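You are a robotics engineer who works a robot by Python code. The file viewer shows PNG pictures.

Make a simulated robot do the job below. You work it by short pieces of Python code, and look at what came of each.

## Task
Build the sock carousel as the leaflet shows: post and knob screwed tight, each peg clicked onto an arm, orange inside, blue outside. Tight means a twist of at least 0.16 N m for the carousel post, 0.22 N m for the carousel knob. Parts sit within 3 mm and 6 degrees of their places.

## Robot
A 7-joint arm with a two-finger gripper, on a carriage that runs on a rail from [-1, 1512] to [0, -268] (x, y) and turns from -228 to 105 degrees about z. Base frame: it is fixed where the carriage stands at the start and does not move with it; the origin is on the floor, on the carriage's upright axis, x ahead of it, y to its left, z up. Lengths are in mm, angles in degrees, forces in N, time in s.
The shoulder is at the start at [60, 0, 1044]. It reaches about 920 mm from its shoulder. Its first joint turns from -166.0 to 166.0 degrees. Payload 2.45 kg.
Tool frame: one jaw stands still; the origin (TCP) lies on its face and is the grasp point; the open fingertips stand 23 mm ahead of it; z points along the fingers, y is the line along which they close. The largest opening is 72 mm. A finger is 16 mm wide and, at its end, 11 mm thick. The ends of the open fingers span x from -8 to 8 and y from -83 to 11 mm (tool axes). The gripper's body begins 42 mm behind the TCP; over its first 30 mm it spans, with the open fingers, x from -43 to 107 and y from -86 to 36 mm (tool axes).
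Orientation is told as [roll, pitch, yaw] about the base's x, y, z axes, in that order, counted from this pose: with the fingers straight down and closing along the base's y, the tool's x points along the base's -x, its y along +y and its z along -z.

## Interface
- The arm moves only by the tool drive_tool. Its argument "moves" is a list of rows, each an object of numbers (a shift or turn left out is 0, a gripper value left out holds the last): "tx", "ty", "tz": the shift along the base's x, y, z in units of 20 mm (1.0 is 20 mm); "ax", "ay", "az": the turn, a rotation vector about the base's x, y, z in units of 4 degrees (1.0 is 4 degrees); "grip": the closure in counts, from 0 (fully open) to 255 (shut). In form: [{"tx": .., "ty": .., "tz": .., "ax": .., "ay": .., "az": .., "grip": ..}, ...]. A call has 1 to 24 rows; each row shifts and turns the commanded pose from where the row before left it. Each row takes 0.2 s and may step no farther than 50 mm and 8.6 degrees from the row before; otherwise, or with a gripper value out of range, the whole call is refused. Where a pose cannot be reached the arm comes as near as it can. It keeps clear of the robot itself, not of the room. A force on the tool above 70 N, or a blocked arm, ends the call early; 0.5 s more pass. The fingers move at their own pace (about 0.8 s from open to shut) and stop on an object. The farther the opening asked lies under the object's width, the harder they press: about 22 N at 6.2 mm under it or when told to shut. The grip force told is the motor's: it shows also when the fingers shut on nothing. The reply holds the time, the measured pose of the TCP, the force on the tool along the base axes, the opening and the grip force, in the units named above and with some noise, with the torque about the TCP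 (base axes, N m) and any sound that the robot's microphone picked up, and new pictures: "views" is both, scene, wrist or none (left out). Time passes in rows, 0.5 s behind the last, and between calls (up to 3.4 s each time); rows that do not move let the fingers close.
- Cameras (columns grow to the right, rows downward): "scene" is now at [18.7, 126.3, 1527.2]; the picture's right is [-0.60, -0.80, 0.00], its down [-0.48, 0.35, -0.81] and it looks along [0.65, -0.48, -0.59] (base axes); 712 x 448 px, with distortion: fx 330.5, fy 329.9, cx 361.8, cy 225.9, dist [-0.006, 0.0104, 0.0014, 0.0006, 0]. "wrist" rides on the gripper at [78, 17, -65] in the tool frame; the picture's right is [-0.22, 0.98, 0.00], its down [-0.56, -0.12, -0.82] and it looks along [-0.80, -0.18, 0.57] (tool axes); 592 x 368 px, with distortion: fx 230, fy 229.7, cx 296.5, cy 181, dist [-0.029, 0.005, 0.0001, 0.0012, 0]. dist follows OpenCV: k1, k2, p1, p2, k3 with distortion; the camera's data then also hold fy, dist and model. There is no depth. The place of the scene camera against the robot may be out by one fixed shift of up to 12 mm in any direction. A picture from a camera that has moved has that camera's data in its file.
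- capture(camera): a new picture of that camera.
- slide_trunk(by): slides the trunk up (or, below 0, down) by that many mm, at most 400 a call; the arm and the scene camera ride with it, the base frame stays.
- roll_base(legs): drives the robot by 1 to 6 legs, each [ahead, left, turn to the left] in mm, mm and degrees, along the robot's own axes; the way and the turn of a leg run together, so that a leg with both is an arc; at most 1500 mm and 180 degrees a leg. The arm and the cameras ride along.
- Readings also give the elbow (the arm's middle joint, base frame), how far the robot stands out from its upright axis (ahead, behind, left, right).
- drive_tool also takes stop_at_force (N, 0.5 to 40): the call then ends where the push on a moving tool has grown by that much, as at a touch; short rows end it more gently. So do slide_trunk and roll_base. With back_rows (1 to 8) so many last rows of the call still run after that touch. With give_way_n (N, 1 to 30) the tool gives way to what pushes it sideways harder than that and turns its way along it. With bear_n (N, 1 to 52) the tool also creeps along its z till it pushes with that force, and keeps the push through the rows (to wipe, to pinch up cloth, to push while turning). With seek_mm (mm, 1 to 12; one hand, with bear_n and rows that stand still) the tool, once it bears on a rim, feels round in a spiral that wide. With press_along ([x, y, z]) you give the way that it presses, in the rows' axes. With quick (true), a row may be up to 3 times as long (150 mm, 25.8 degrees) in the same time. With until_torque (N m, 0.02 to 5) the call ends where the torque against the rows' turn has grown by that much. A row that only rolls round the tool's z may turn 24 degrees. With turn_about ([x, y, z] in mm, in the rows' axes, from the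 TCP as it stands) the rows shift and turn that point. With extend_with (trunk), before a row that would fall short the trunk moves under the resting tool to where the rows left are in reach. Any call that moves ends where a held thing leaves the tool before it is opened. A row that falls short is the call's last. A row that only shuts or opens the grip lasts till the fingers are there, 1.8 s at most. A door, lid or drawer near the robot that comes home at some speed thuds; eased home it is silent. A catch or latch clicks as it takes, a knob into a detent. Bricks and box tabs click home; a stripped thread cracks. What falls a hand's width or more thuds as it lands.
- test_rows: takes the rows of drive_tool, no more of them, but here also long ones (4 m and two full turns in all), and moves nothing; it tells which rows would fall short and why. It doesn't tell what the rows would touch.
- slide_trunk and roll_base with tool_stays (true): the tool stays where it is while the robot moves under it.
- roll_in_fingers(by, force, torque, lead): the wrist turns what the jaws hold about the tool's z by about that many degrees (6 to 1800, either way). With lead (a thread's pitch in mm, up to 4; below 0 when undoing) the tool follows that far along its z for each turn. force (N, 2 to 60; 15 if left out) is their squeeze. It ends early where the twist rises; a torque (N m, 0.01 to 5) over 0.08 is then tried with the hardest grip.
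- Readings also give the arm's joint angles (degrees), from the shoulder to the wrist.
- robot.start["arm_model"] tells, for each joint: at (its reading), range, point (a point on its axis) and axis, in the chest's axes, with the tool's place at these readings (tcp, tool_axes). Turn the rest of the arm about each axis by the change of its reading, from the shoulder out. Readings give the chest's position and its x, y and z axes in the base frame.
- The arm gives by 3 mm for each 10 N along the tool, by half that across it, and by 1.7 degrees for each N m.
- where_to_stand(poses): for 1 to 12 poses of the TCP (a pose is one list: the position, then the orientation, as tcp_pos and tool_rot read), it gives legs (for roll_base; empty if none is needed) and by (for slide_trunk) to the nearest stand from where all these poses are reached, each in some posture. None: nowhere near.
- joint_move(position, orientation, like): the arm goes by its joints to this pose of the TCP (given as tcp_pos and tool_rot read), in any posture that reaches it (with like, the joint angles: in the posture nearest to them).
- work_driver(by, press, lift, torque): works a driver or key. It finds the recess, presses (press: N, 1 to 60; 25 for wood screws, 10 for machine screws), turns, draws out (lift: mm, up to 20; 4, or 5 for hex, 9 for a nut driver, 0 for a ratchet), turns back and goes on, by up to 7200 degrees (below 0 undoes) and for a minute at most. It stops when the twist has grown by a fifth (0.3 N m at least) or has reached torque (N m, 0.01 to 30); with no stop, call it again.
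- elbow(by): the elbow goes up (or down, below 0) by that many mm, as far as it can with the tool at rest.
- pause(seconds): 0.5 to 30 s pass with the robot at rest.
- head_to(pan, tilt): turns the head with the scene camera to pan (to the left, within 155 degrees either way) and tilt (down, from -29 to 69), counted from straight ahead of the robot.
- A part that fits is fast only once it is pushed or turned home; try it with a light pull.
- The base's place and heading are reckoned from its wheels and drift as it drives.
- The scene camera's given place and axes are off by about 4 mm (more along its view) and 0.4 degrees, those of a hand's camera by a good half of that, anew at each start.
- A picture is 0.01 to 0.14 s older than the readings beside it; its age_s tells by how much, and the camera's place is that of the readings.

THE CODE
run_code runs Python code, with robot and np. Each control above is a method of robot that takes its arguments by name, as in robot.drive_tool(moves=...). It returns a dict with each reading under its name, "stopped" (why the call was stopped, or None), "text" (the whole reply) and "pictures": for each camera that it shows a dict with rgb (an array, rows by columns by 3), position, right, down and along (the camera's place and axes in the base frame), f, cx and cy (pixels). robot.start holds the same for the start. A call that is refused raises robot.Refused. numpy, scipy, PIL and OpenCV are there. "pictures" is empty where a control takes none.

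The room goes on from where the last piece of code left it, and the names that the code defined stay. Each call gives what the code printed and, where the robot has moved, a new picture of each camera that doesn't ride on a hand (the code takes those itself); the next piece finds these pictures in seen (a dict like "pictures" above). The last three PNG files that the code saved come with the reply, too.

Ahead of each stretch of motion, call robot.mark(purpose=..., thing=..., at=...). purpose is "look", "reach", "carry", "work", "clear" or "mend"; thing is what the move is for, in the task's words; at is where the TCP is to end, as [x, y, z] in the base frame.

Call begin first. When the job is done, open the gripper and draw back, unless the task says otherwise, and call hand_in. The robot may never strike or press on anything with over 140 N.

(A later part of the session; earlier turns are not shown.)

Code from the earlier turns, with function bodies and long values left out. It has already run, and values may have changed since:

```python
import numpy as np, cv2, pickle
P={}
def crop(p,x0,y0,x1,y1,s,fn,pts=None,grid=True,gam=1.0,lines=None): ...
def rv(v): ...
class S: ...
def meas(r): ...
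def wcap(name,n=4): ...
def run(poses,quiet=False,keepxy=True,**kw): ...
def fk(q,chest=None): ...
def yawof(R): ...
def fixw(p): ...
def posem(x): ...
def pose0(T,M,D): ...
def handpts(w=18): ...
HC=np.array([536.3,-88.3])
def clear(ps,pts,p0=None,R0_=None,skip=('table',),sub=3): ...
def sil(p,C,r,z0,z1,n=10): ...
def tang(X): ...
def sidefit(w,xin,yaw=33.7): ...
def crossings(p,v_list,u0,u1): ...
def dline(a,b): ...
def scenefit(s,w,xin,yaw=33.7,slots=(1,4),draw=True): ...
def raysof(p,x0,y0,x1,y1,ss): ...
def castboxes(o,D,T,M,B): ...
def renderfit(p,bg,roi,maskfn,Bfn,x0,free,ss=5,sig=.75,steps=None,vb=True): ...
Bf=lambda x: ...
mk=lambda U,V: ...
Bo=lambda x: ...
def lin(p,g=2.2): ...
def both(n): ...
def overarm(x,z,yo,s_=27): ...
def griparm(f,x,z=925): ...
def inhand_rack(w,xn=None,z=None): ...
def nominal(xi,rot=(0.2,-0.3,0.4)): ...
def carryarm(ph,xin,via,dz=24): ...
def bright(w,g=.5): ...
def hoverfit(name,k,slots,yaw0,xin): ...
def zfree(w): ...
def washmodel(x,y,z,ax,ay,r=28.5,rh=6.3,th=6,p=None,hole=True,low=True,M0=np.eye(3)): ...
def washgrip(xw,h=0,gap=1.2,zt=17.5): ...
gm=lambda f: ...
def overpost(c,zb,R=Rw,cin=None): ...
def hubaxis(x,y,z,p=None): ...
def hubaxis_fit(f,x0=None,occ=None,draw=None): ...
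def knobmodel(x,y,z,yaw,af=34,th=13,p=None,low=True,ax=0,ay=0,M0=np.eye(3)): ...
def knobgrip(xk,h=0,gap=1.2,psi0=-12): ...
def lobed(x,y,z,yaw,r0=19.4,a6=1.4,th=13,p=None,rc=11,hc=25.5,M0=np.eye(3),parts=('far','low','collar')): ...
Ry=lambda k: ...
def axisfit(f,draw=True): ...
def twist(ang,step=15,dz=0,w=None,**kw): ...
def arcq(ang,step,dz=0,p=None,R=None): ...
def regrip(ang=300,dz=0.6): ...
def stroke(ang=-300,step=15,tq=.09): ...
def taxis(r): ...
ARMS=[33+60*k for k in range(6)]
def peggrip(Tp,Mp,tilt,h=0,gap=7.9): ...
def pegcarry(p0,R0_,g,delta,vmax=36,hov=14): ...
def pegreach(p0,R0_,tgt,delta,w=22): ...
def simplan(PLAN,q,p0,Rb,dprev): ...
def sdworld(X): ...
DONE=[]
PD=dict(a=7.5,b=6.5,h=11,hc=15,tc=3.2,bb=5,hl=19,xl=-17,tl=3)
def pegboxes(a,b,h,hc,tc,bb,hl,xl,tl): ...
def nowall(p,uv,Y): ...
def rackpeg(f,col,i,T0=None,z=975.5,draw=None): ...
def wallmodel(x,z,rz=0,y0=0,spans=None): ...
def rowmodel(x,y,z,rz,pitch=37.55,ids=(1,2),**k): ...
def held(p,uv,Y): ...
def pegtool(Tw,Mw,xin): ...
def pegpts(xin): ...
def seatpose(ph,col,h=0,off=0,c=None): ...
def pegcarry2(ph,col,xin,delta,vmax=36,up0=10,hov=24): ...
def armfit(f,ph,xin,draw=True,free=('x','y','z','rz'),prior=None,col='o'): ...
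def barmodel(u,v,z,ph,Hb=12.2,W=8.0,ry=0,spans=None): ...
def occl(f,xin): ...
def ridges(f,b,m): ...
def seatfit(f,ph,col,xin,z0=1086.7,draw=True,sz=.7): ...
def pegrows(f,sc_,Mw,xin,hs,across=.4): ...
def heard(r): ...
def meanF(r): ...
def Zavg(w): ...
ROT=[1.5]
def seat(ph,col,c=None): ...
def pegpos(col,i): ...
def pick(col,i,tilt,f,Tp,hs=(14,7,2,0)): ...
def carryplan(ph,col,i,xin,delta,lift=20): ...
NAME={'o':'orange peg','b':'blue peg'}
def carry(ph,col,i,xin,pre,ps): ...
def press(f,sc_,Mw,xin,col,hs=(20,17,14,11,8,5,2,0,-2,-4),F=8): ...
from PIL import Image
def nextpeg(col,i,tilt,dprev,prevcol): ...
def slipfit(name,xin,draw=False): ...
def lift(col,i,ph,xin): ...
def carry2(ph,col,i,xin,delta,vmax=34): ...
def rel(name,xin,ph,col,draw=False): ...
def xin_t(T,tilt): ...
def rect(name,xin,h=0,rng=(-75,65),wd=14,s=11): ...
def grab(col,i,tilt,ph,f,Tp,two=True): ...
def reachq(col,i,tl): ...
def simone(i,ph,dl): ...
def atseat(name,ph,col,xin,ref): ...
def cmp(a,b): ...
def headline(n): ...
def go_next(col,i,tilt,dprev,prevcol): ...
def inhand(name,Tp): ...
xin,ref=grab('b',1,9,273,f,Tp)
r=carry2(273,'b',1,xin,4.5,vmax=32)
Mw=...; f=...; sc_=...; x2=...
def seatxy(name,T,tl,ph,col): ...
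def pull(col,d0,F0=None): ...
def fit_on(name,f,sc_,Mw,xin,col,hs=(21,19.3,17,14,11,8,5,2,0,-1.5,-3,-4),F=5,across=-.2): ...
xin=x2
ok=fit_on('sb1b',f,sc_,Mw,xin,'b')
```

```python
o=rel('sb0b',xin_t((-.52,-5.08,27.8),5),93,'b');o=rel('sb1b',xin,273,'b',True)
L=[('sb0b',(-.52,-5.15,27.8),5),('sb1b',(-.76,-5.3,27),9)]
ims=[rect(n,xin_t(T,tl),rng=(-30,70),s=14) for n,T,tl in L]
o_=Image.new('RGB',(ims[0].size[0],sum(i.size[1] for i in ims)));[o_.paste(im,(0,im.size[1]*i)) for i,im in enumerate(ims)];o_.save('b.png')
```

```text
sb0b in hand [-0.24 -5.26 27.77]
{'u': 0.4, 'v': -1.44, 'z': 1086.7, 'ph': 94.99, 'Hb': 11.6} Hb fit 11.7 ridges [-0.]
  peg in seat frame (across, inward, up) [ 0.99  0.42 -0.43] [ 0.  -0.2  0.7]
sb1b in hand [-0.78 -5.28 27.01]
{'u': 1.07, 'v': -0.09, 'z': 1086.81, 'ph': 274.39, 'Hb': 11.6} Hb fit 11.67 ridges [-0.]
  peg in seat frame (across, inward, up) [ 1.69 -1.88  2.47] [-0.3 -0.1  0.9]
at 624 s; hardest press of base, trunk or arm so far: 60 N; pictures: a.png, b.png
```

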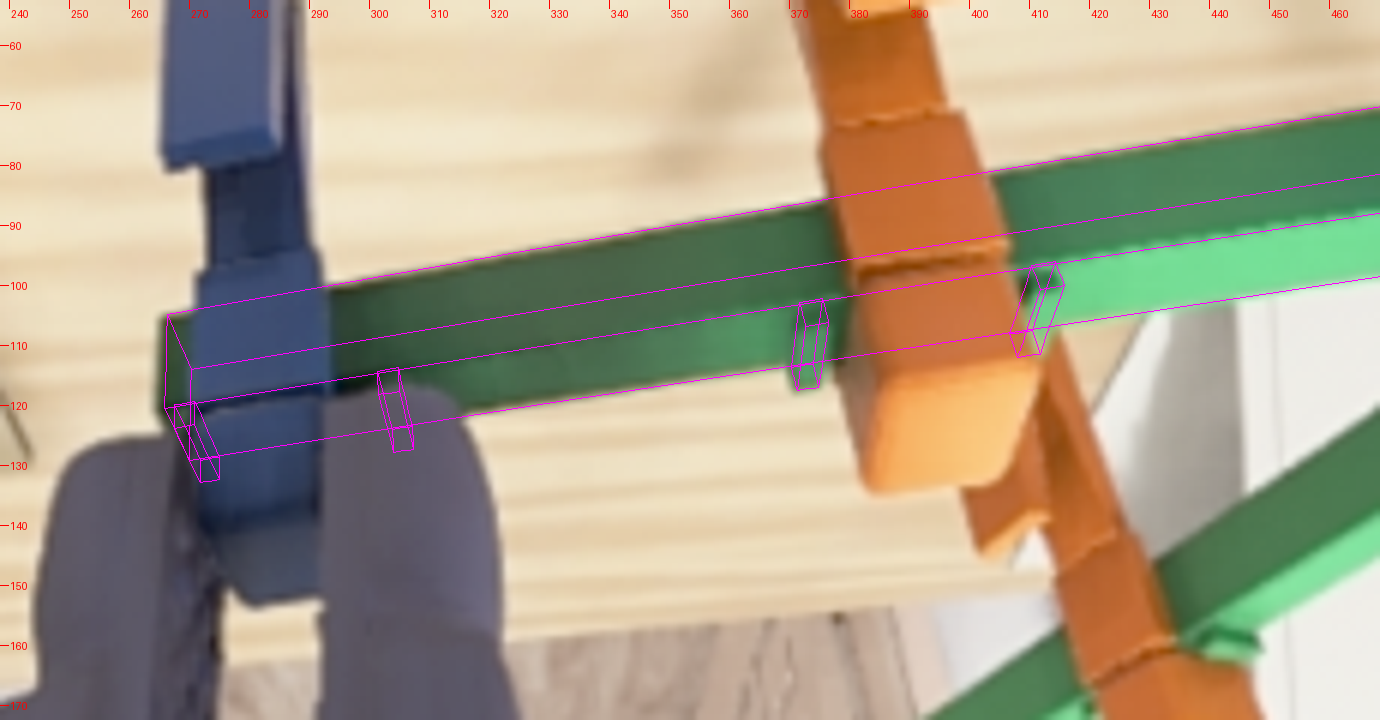

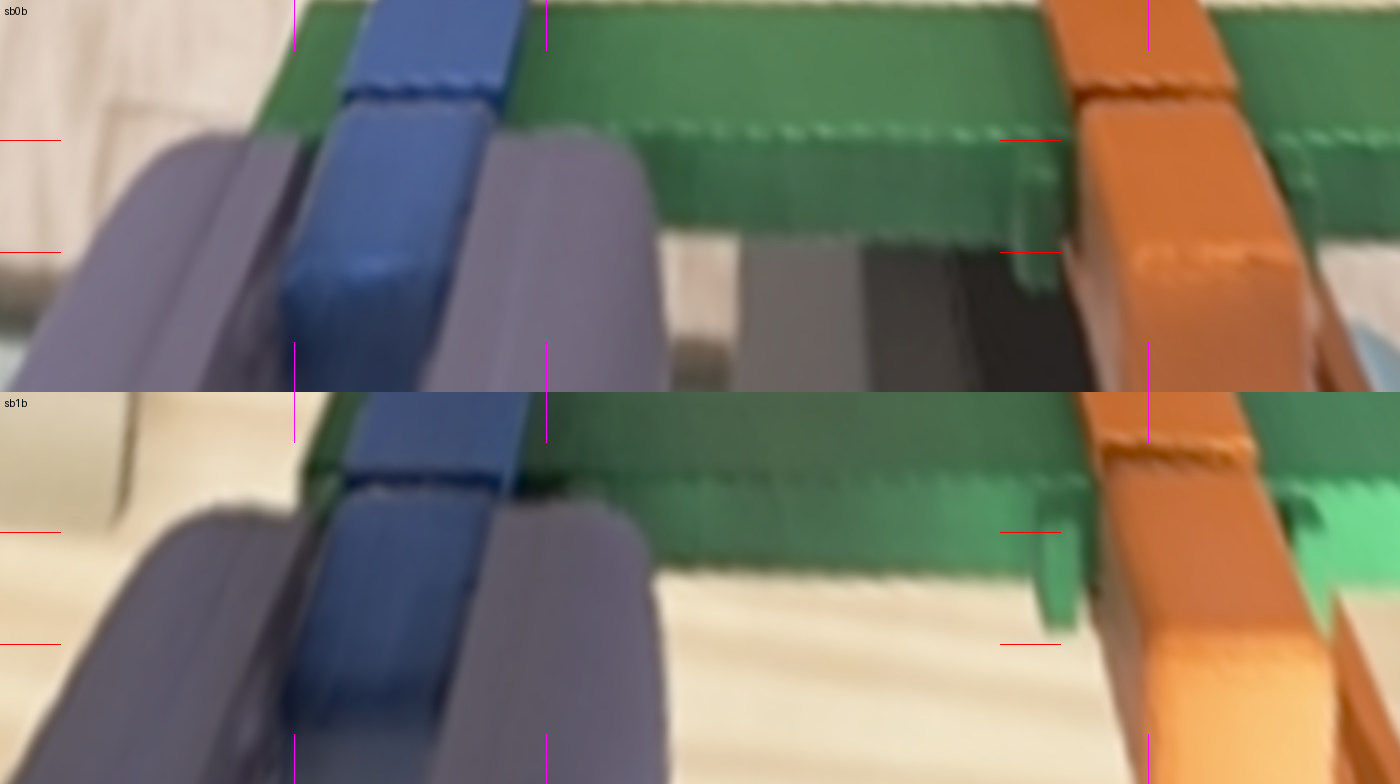

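```python
pg=S.p.copy();inw=rv([0,0,274.5])@[-1,0,0];p2=pg+inw*2.0
robot.mark(purpose='mend',thing='blue peg',at=[float(v) for v in p2-[0,0,4]])
r=run([(pg+[0,0,2.5],S.R),((pg+p2)/2+[0,0,3.5],S.R),(p2+[0,0,3.5],S.R),(p2+[0,0,2],S.R)],quiet=True);print(r['stopped'],r['force'],heard(r))
w=wcap('sb1c',8);f_,s_,M_=rel('sb1c',xin,273,'b')
e=((f_['t']+f_['R']@posem(xin)[0])-s_)@M_;p2=p2-inw*np.clip(e[1]-.1,-1.5,1.5)*.8;print('along error',e[1])
r=run([(p2+[0,0,h],S.R) for h in (.5,-1.5,-3.5,-5,-6.5,-7.5)],quiet=True,stop_at_force=5);print(r['stopped'],r['force'],heard(r),S.p-pg)
w=wcap('sb1d',8);o=rel('sb1d',xin,273,'b',True)
ok=heard(r)==['snap'] and pull('b',max(r['force'][2],0)/2+1.6,r['force']);print(ok)
```

```text
None [0.3, -1.1, -0.1] []
sb1c in hand [-0.43 -5.23 26.96]
{'u': 1.22, 'v': 0.42, 'z': 1087.48, 'ph': 275.93, 'Hb': 11.6} Hb fit 11.84 ridges [0.]
  peg in seat frame (across, inward, up) [-0.84  0.57  4.84] [-0.2 -0.1 -0.5]
along error 0.49543515054107057
stopped in row 5: the force on the tool changed by as much as was asked; the commanded pose now lies on the row's line, as far along as the tool got [-0.3, -0.5, 1.6] ['snap'] [-0.13  1.68 -2.5 ]
sb1d in hand [-0.82 -5.23 27.02]
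{'u': 1.59, 'v': -0.9, 'z': 1085.93, 'ph': 275.05, 'Hb': 11.6} Hb fit 11.63 ridges [-0.]
  peg in seat frame (across, inward, up) [ 1.53  0.33 -0.24] [-0.  -0.3  0.4]
  up 2.4 F [ 0.03 -0.47 -0.99] [0.5, 0.4, -1.3] []
True
at 627 s; hardest press of base, trunk or arm so far: 60 N; pictures: scene, a.png
```

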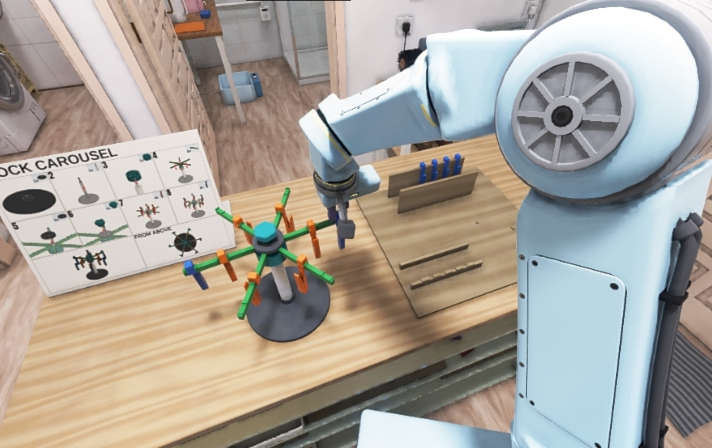

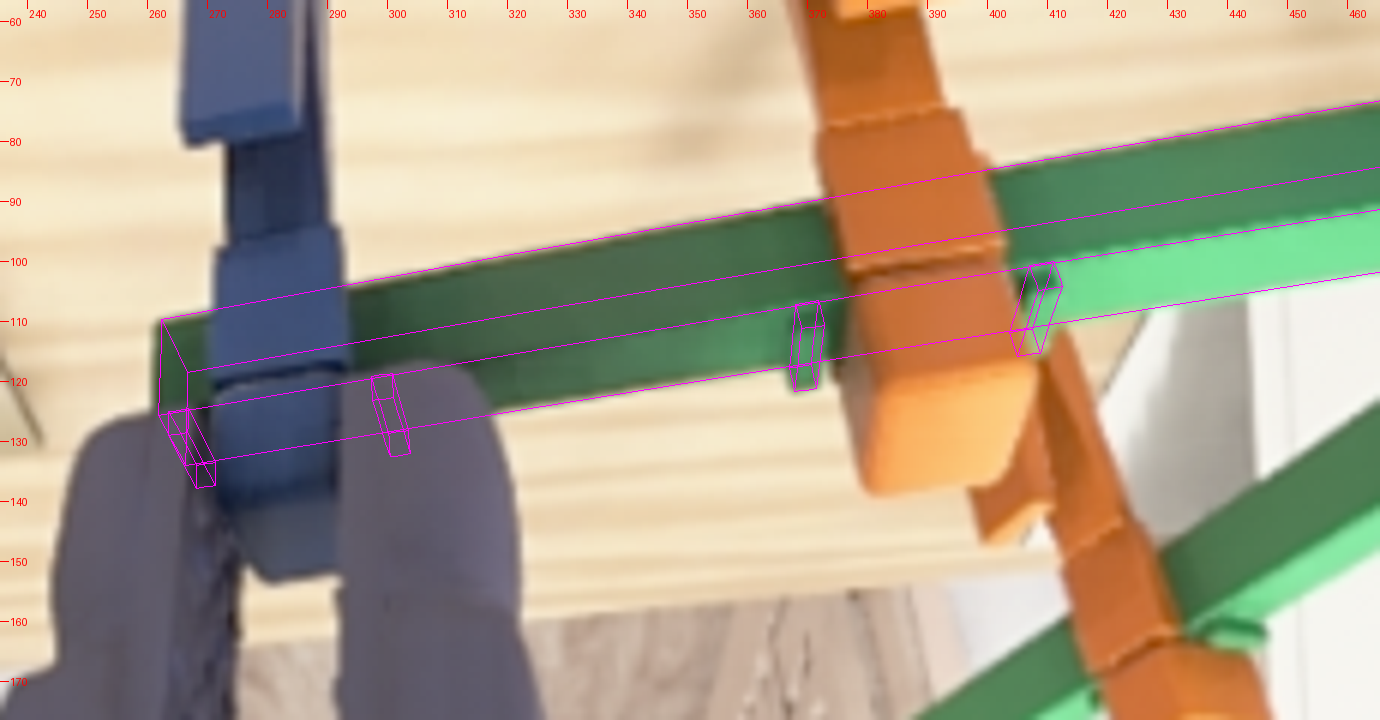

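```python
DONE.append(('b',273));f,Tp=nextpeg('b',2,12,-5.3,'b')
```

```text
rows 16 end q [ -5.  67.  18.  35. -37.  80. -37.] | margins [144.  51. 122.  33. 127.  82. 135.] | min|j6| 52.0 | elbow z 1227.0 | err 0.0
clear {'wallb': (25.2, 11), 'pegb2': (12.9, 11), 'pegb3': (13.7, 11), 'pegb4': (44.5, 11), 'arm274': (36.2, 0), 'ono273': (40.5, 0), 'onb273': (25.9, 0)}
released 20.1 [-0.7, 0.0, -0.1] []
None [] [-5.1, 67.1, 16.4, 35.4, -34.8, 79.3, -37.9]
{'x': 769.44, 'y': -537.23} med 0.22 n 74
[ 769.44 -537.23  975.79] to go [  0.3    0.21 -21.73]
at 631 s; hardest press of base, trunk or arm so far: 60 N; pictures: scene, a.png
```

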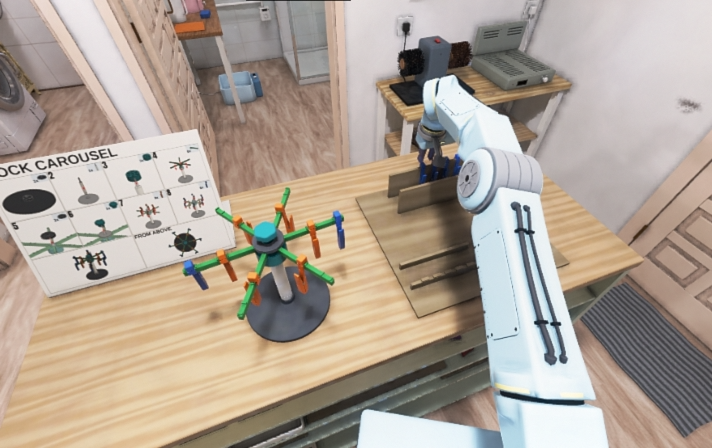

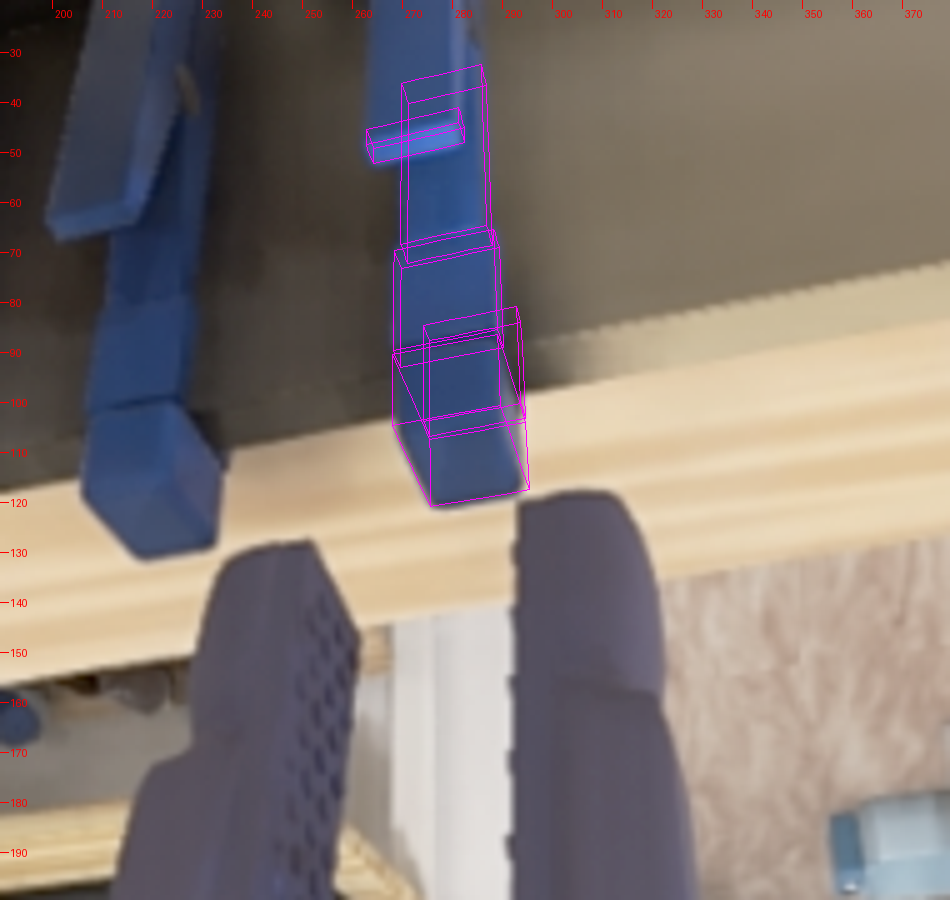

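```python
xin,ref=grab('b',2,12,153,f,Tp);print(headline('pb2g'),headline('pb2l'))
```

```text
None [0.4, 0.0, -0.4]
{'x': 769.77, 'y': -536.37} med 0.18 n 50
to go [-1.05 -1.24 -4.49] zerr -0.726865211774907
None [0.3, 0.6, 0.3] []
closed 11.3 [0.1, 0.0, 1.2] []
{'x': 770.75, 'y': -535.5} med 0.28 n 53
in hand [-0.99 -5.23 28.16]
ref [ 0.28 -4.76 26.35]
lift None [0.2, -1.2, 0.2] 10.8 []
slip [-1.83 -0.58  2.69]
expected [-0.34 -5.3  27.19]
118.7 118.7
at 635 s; hardest press of base, trunk or arm so far: 60 N; pictures: scene, a.png
```

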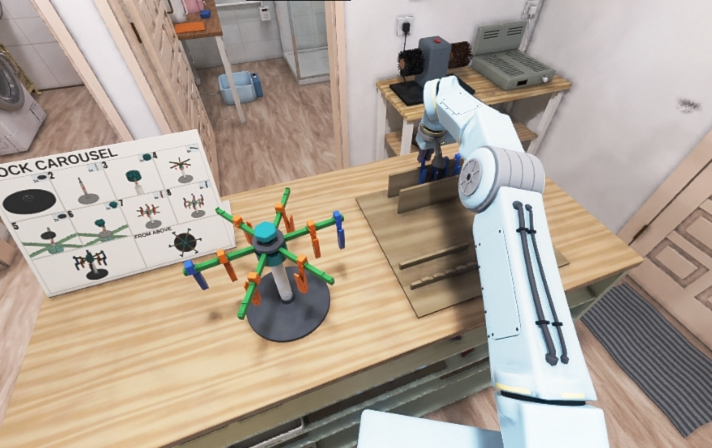

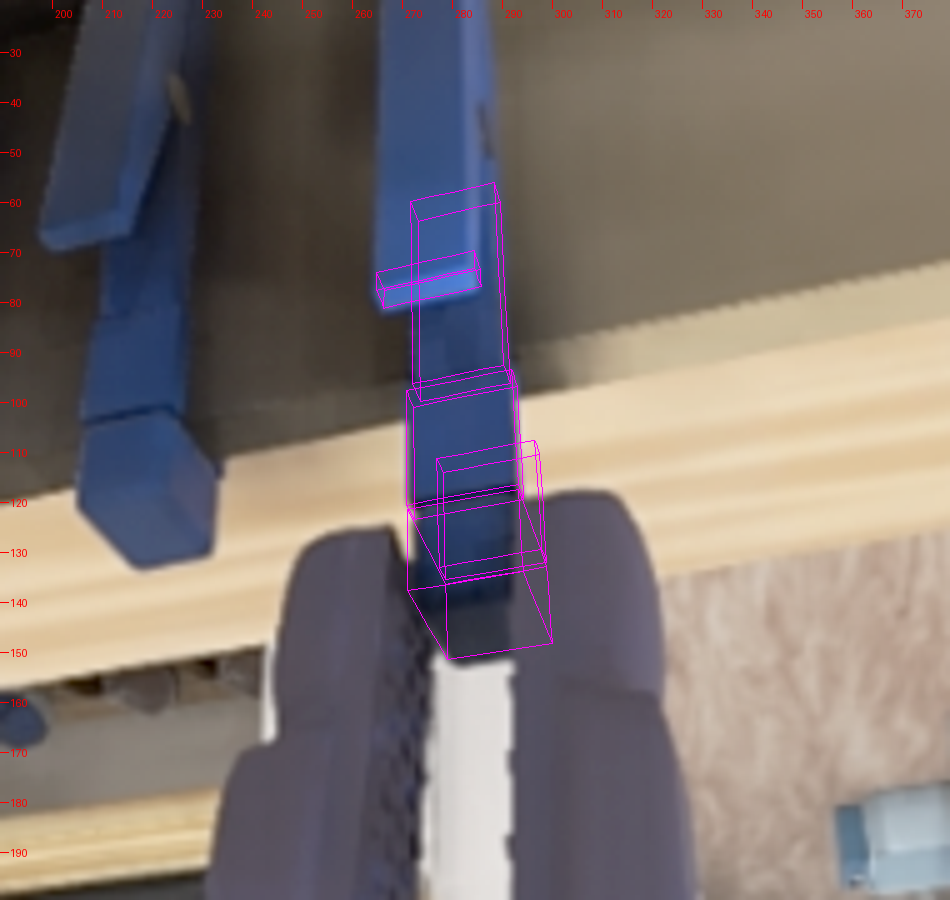

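```python
xin=pose0(np.array([-.8,-5.25,27.7]),posem(xin)[1],PD);ROT[0]=-1.0;ARMS[2]=152.
r=carry2(153,'b',2,xin,-118,vmax=32);ROT[0]=1.5
if r: f,sc_,Mw,x2=atseat('sb2',151.5,'b',xin,ref);print(headline('pb2l'),headline('sb2'))
```

```text
rows 27 end q [-67.  24.   1.  96. -30.  84. 135.] | margins [ 97.  52. 131.  34. 123.  60.  37.] | min|j6| 75.0 | elbow z 1238.0 | err 0.0
clear {'wallb': (29.2, 0), 'pegb3': (21.2, 0), 'arm152': (26.8, 26), 'ono153': (31.9, 26)}
clear {'hub': (41.3, 18), 'knob': (22.2, 18), 'wallo': (22.4, 2), 'wallb': (3.8, 0), 'pegb3': (29.0, 0), 'arm152': (3.8, 25), 'arm274': (43.7, 14), 'ono153': (28.5, 21), 'ono213': (39.1, 18), 'ono273': (34.5, 15), 'onb273': (33.7, 14)}
None 10.8 [0.2, -0.5, 0.8] [] [-64.3, 24.1, 3.8, 96.7, -31.0, 83.6, 135.9]
in hand [-0.8  -5.25 27.7 ] -> [-1.16 -5.16 27.78] slip [-0.65 -0.11  0.4 ]
track err [-0.77 -0.48  0.13] [-0.48 -0.56 -0.42] [ 0.23  0.46 -0.31]
{'u': -0.99, 'v': -3.62, 'z': 1087.29, 'ph': 153.34, 'Hb': 11.6} Hb fit 11.66 ridges [-0.38  0.33  0.06]
  peg in seat frame (across, inward, up) [-3.24 -0.74 23.07] [ 0.   0.2 -1.1]
118.7 118.8
at 641 s; hardest press of base, trunk or arm so far: 60 N; pictures: scene, a.png
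```

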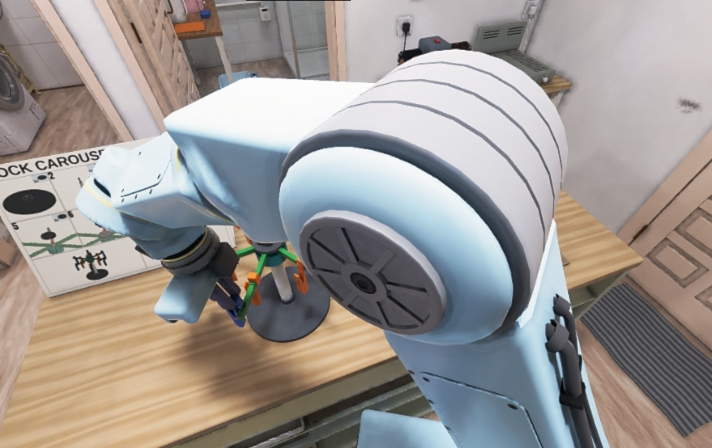

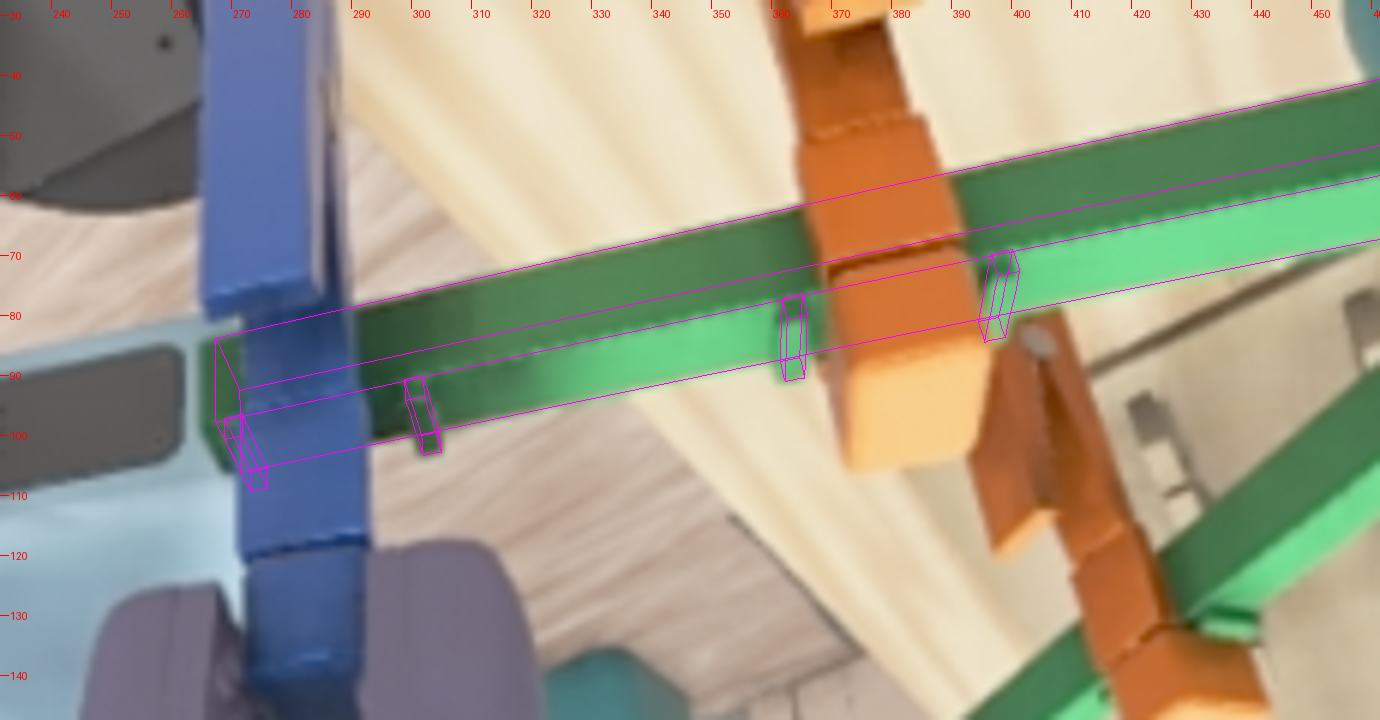

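```python
def fit_on2(name,f,sc_,Mw,xin,ph,col='b',hs=(21,19.3,17,14,10.5,7),F=5,across=-.1):
    sc_=sc_+Mw@[across,0,0]
    r=run(pegrows(f,sc_,Mw,xin,hs,across=0),quiet=True,stop_at_force=3);print(r['stopped'],r['force'],heard(r))
    w=wcap(name+'m',8);f_,s_,M_=rel(name+'m',xin,ph,col,True)
    if r['stopped']: return False
    e=((f_['t']+f_['R']@posem(xin)[0])-s_)@M_;c=-np.clip(e[1]-.2,-2.5,2.5)*.9;print('along error',round(e[1],2),'up',round(e[2],2))
    p2=S.p+M_[:,1]*c;pg=S.p.copy();ps=[(p2+[0,0,-h],S.R) for h in (1.2,3,5,7,8.5,10,11.3)]
    r=run(ps,quiet=True,stop_at_force=F);print(r['stopped'],r['force'],heard(r),S.p-pg)
    w=wcap(name+'b',8);rel(name+'b',xin,ph,col,True)
    if heard(r)!=['snap']: return False
    return pull(col,max(r['force'][2],0)/2+1.6,r['force'])
xin=x2;ok=fit_on2('sb2',f,sc_,Mw,xin,152);print(ok)
```

```text
None [-0.5, -1.3, 0.6] []
sb2m in hand [-1.13 -5.22 27.77]
{'u': -1.11, 'v': -1.29, 'z': 1087.72, 'ph': 153.19, 'Hb': 11.6} Hb fit 11.74 ridges [-0.44  0.45]
  peg in seat frame (across, inward, up) [-0.92  0.02  7.45] [ 0.1 -0.2  0.1]
along error 0.08 up 7.45
stopped in row 7: the force on the tool changed by as much as was asked; the commanded pose now lies on the row's line, as far along as the tool got [-1.8, 1.5, 1.8] ['snap'] [ 0.1  -0.05 -8.12]
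sb2b in hand [-0.85 -5.09 27.71]
{'u': -1.01, 'v': -1.83, 'z': 1086.85, 'ph': 152.05, 'Hb': 11.6} Hb fit 11.6 ridges [-0.32  0.32]
  peg in seat frame (across, inward, up) [ 1.81  0.37 -0.41] [-0.1 -0.2  1.2]
  up 2.5 F [-0.87  0.3  -1.03] [0.5, 0.5, -1.9] []
True
at 645 s; hardest press of base, trunk or arm so far: 60 N; pictures: scene, a.png
```

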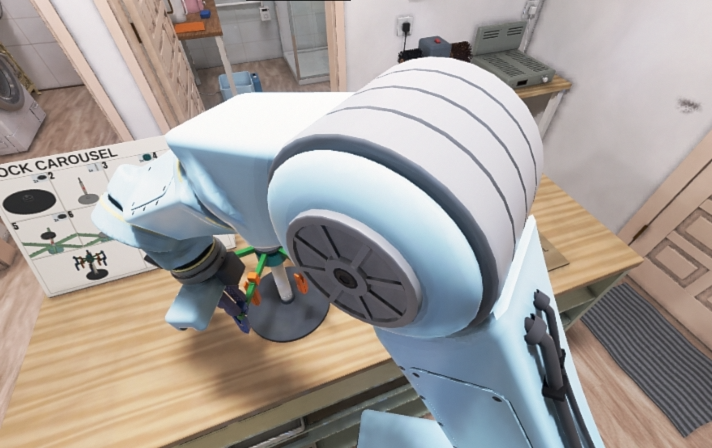

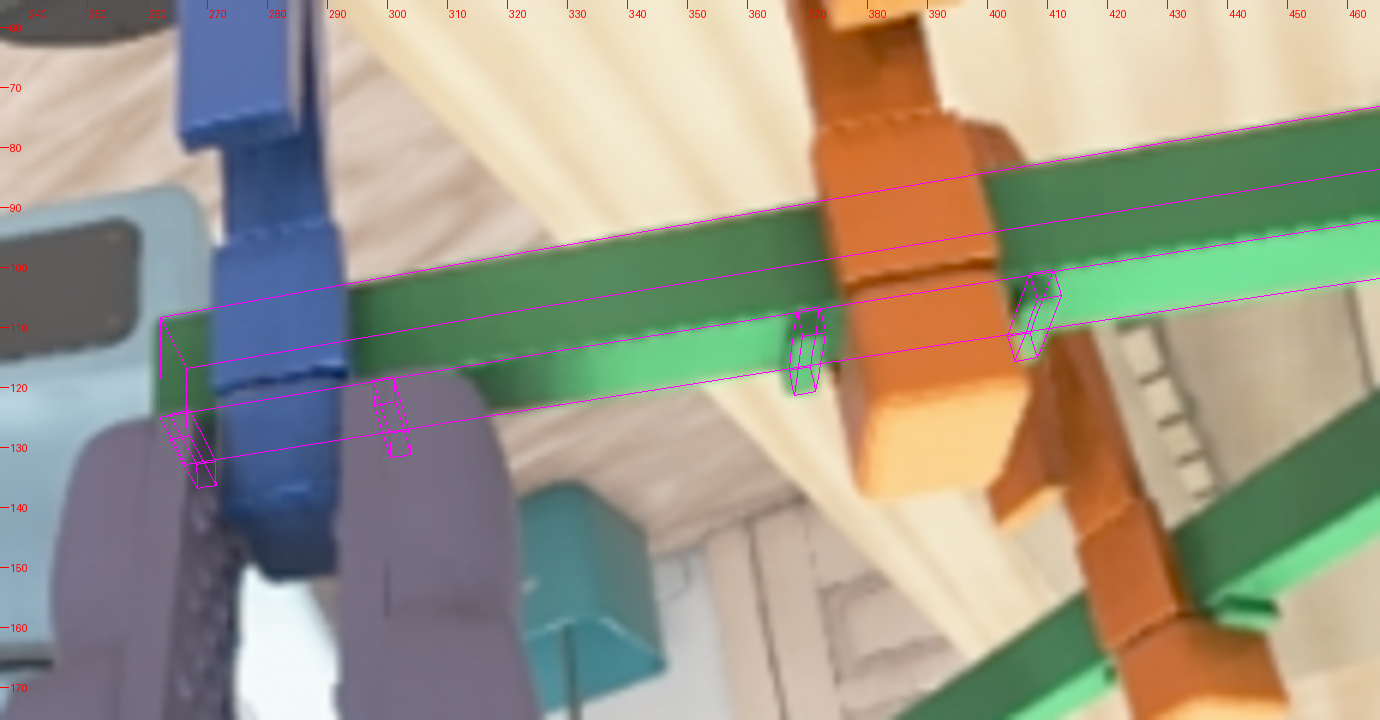

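```python
DONE.append(('b',153));f,Tp=nextpeg('b',3,16,117,'b')
```

```text
rows 22 end q [ -1.  68.  20.  35. -35.  75. -39.] | margins [100.  50. 127.  33. 126.  77.  35.] | min|j6| 67.0 | elbow z 1225.0 | err 0.0
clear {'knob': (40.9, 3), 'wallb': (24.9, 17), 'pegb3': (12.6, 17), 'pegb4': (13.4, 17), 'pegb5': (44.4, 17), 'arm152': (35.1, 0), 'ono153': (33.9, 0), 'onb153': (25.2, 0)}
released 20.0 [0.2, -0.9, 0.4] []
None [] [-1.3, 67.5, 18.6, 35.3, -33.3, 75.2, -39.8]
{'x': 769.06, 'y': -574.78} med 0.18 n 75
[ 769.06 -574.78  975.34] to go [  0.77  -1.18 -23.02]
at 650 s; hardest press of base, trunk or arm so far: 60 N; pictures: scene, a.png
```

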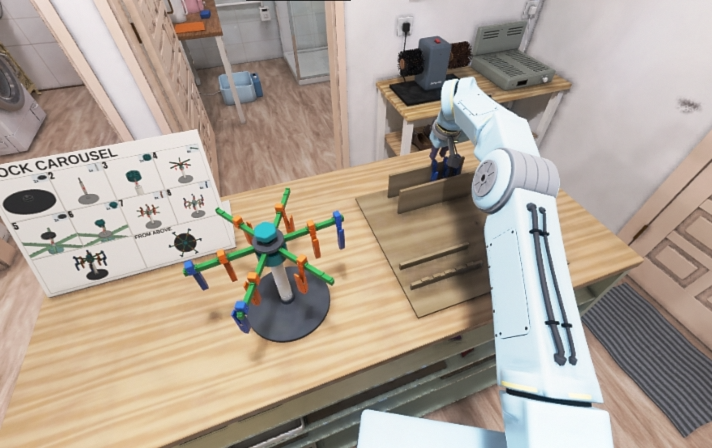

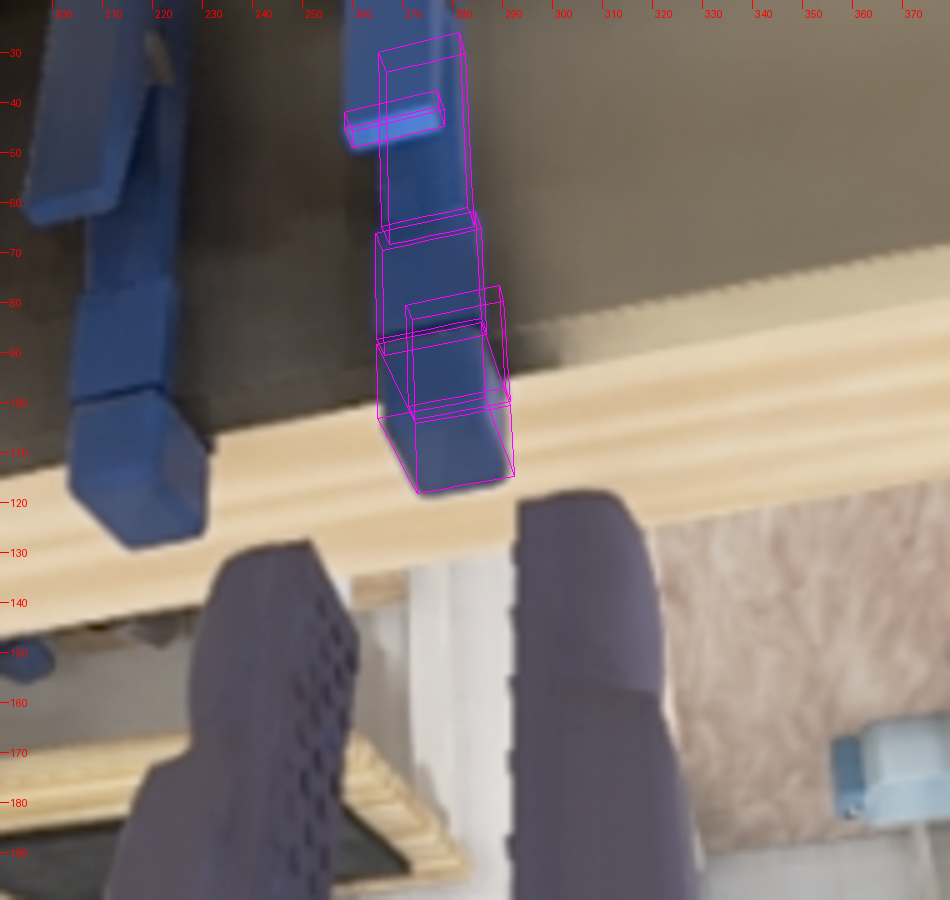

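```python
xin,ref=grab('b',3,16,33,f,Tp);print(headline('pb3g'),headline('pb3l'))
```

```text
None [-0.9, 0.2, -0.3]
{'x': 770.82, 'y': -575.01} med 0.22 n 53
to go [-0.18 -0.65 -4.92] zerr 0.98611043110418
None [0.7, -0.6, 0.3] []
closed 10.8 [-0.6, -0.7, 0.2] []
{'x': 770.18, 'y': -575.06} med 0.2 n 53
in hand [ 0.77 -5.11 27.74]
ref [ 1.82 -4.74 26.05]
lift None [-0.3, 0.2, 0.8] 10.8 []
slip [-3.69 -1.28  5.69]
expected [-0.26 -5.3  27.55]
117.2 117.2
at 654 s; hardest press of base, trunk or arm so far: 60 N; pictures: scene, a.png
```

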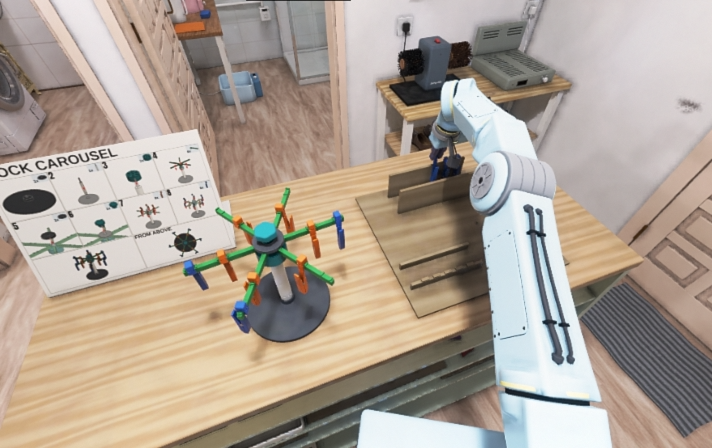

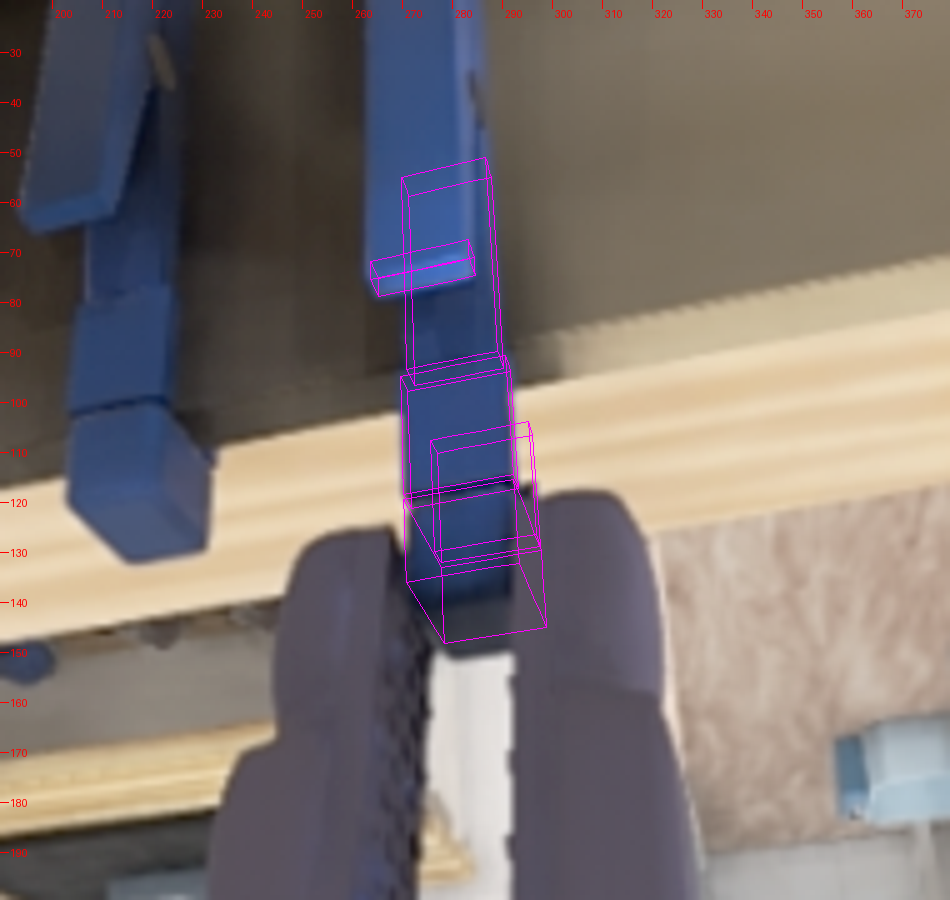

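```python
xin=pose0(np.array([.6,-5.2,27.8]),posem(xin)[1],PD);ROT[0]=.8
r=carry2(33,'b',3,xin,124,vmax=32);ROT[0]=1.5
if r: f,sc_,Mw,x2=atseat('sb3',33,'b',xin,ref);print(headline('pb3l'),headline('sb3'))
```

```text
rows 25 end q [ -35.   55.   39.   47.  -48.  104. -124.] | margins [122.  51. 108.  19. 104.  29.  30.] | min|j6| 77.0 | elbow z 1229.0 | err 0.1
clear {'leaflet': (35.2, 24), 'wallb': (27.2, 0), 'pegb4': (19.2, 0), 'arm34': (27.0, 24), 'ono33': (31.8, 24)}
clear {'wallo': (32.4, 1), 'wallb': (3.3, 0), 'pegb4': (28.3, 0), 'arm34': (4.9, 23), 'ono33': (40.0, 23)}
None 10.8 [-0.6, 0.2, 0.4] [] [-34.4, 55.0, 40.9, 47.6, -49.3, 103.9, -123.1]
in hand [ 0.6 -5.2 27.8] -> [ 0.17 -5.29 27.92] slip [-3.67 -1.32  5.49]
track err [ 0.52 -1.39  0.03] [ 0.03 -0.46  0.08] [-0.29 -1.2   0.11]
{'u': 0.88, 'v': -1.9, 'z': 1086.78, 'ph': 34.53, 'Hb': 11.6} Hb fit 11.76 ridges [-0.01  0.01]
  peg in seat frame (across, inward, up) [-3.74  1.62 24.05] [-0.3  0.1 -0.7]
117.2 117.5
at 660 s; hardest press of base, trunk or arm so far: 60 N; pictures: scene, a.png
```

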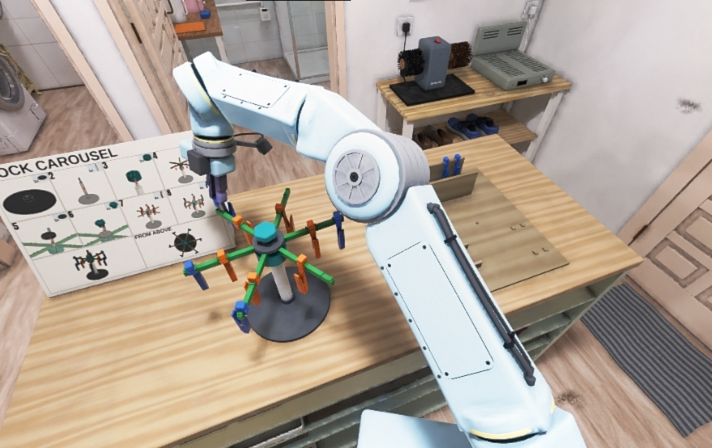

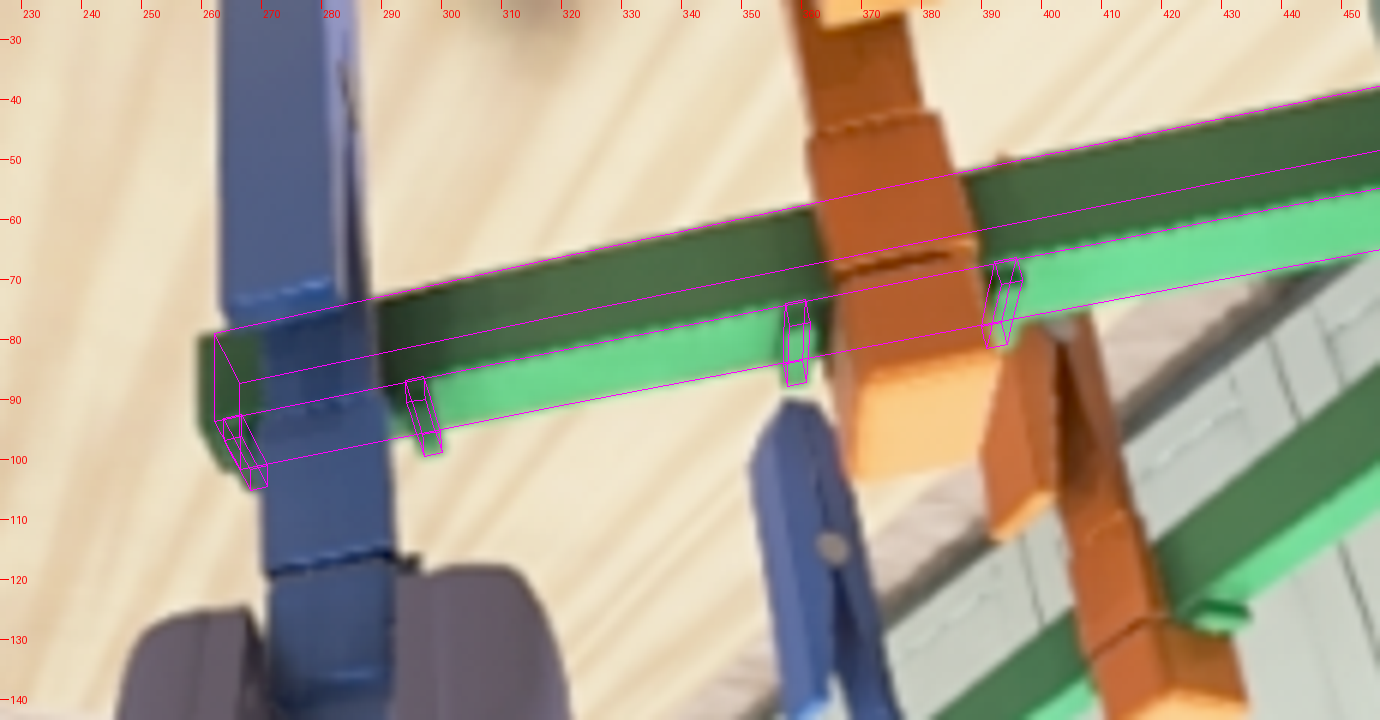

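```python
xin=x2
c=clear(pegrows(f,sc_,Mw,xin,(10,0,-4),across=0),handpts(11)[handpts(11)[:,2]<-5])
if c>8: ok=fit_on2('sb3',f,sc_,Mw,xin,33);print(ok)
```

```text
clear {'leaflet': (10.3, 2), 'arm34': (29.5, 2), 'arm334': (38.0, 2), 'ono33': (35.0, 2)}
None [0.0, -0.3, 0.2] []
sb3m in hand [ 0.29 -5.33 27.89]
{'u': 1.78, 'v': -1.92, 'z': 1085.65, 'ph': 34.48, 'Hb': 11.6} Hb fit 11.7 ridges [0.]
  peg in seat frame (across, inward, up) [-0.6  -1.06  7.38] [ 0.1 -0.3  0.3]
along error -1.03 up 7.38
stopped in row 7: the force on the tool changed by as much as was asked; the commanded pose now lies on the row's line, as far along as the tool got [-0.6, 0.4, 0.2] ['snap'] [-0.91 -0.63 -5.39]
sb3b in hand [ 0.28 -5.27 27.89]
{'u': 1.77, 'v': -0.62, 'z': 1086.45, 'ph': 34.16, 'Hb': 11.6} Hb fit 11.81 ridges [0.]
  peg in seat frame (across, inward, up) [-0.42  0.05  1.56] [-0.2 -0.2  0.5]
  up 1.7 F [-0.22  1.14 -1.72] [-1.1, 1.7, -1.2] []
True
at 664 s; hardest press of base, trunk or arm so far: 60 N; pictures: scene, a.png
```

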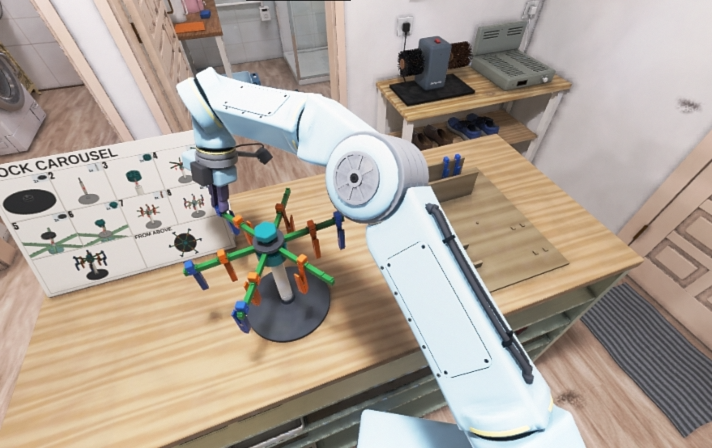

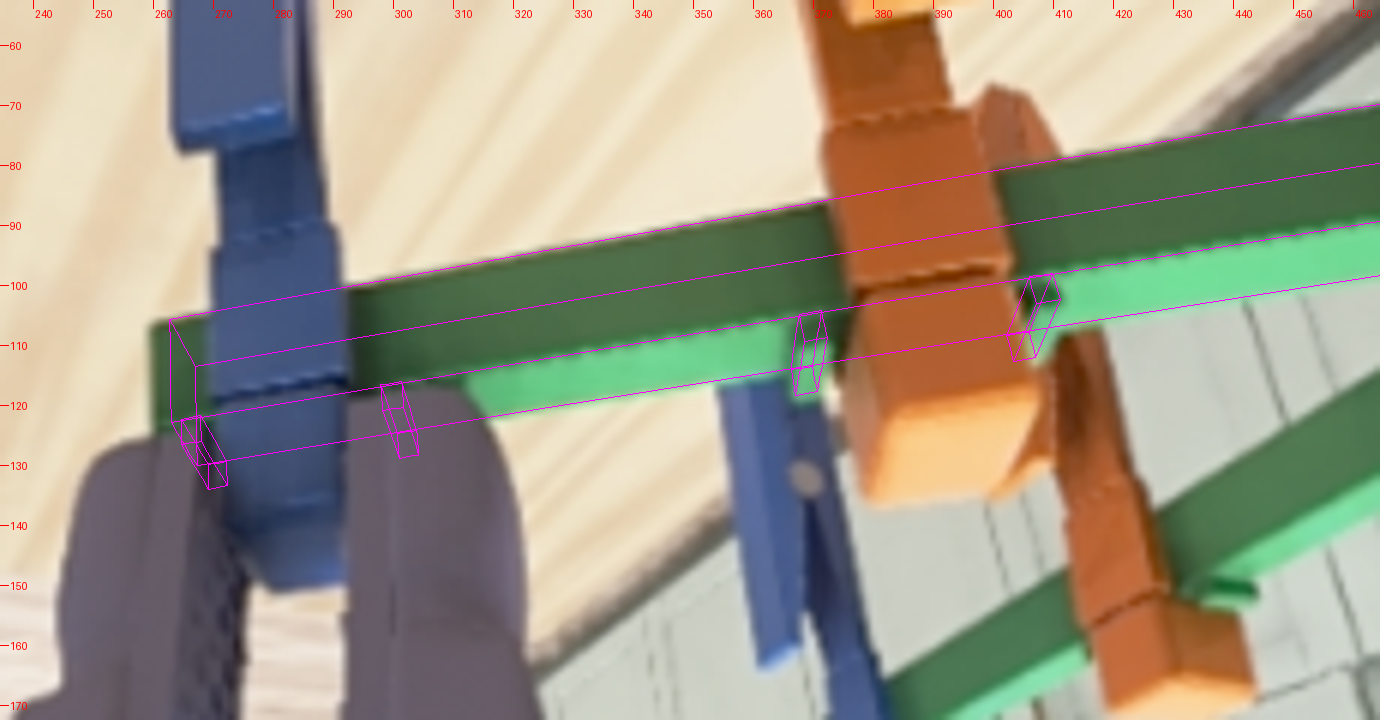

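```python
DONE.append(('b',33));f,Tp=nextpeg('b',4,20,-124.5,'b')
```

```text
rows 22 end q [  1.  69.  18.  33. -29.  71. -43.] | margins [129.  49. 106.  31. 115.  58.  48.] | min|j6| 71.0 | elbow z 1219.0 | err 0.0
clear {'wallb': (24.6, 17), 'pegb4': (12.3, 17), 'pegb5': (13.2, 17), 'arm34': (36.4, 0), 'ono33': (36.1, 0), 'onb33': (25.5, 0)}
released 19.8 [-1.0, -0.9, -0.2] []
None [] [0.4, 69.5, 15.2, 31.2, -26.5, 72.9, -44.6]
{'x': 769.94, 'y': -613.18} med 0.18 n 75
[ 769.94 -613.18  975.4 ] to go [ -1.38  -1.12 -21.58]
at 669 s; hardest press of base, trunk or arm so far: 60 N; pictures: scene, a.png
```

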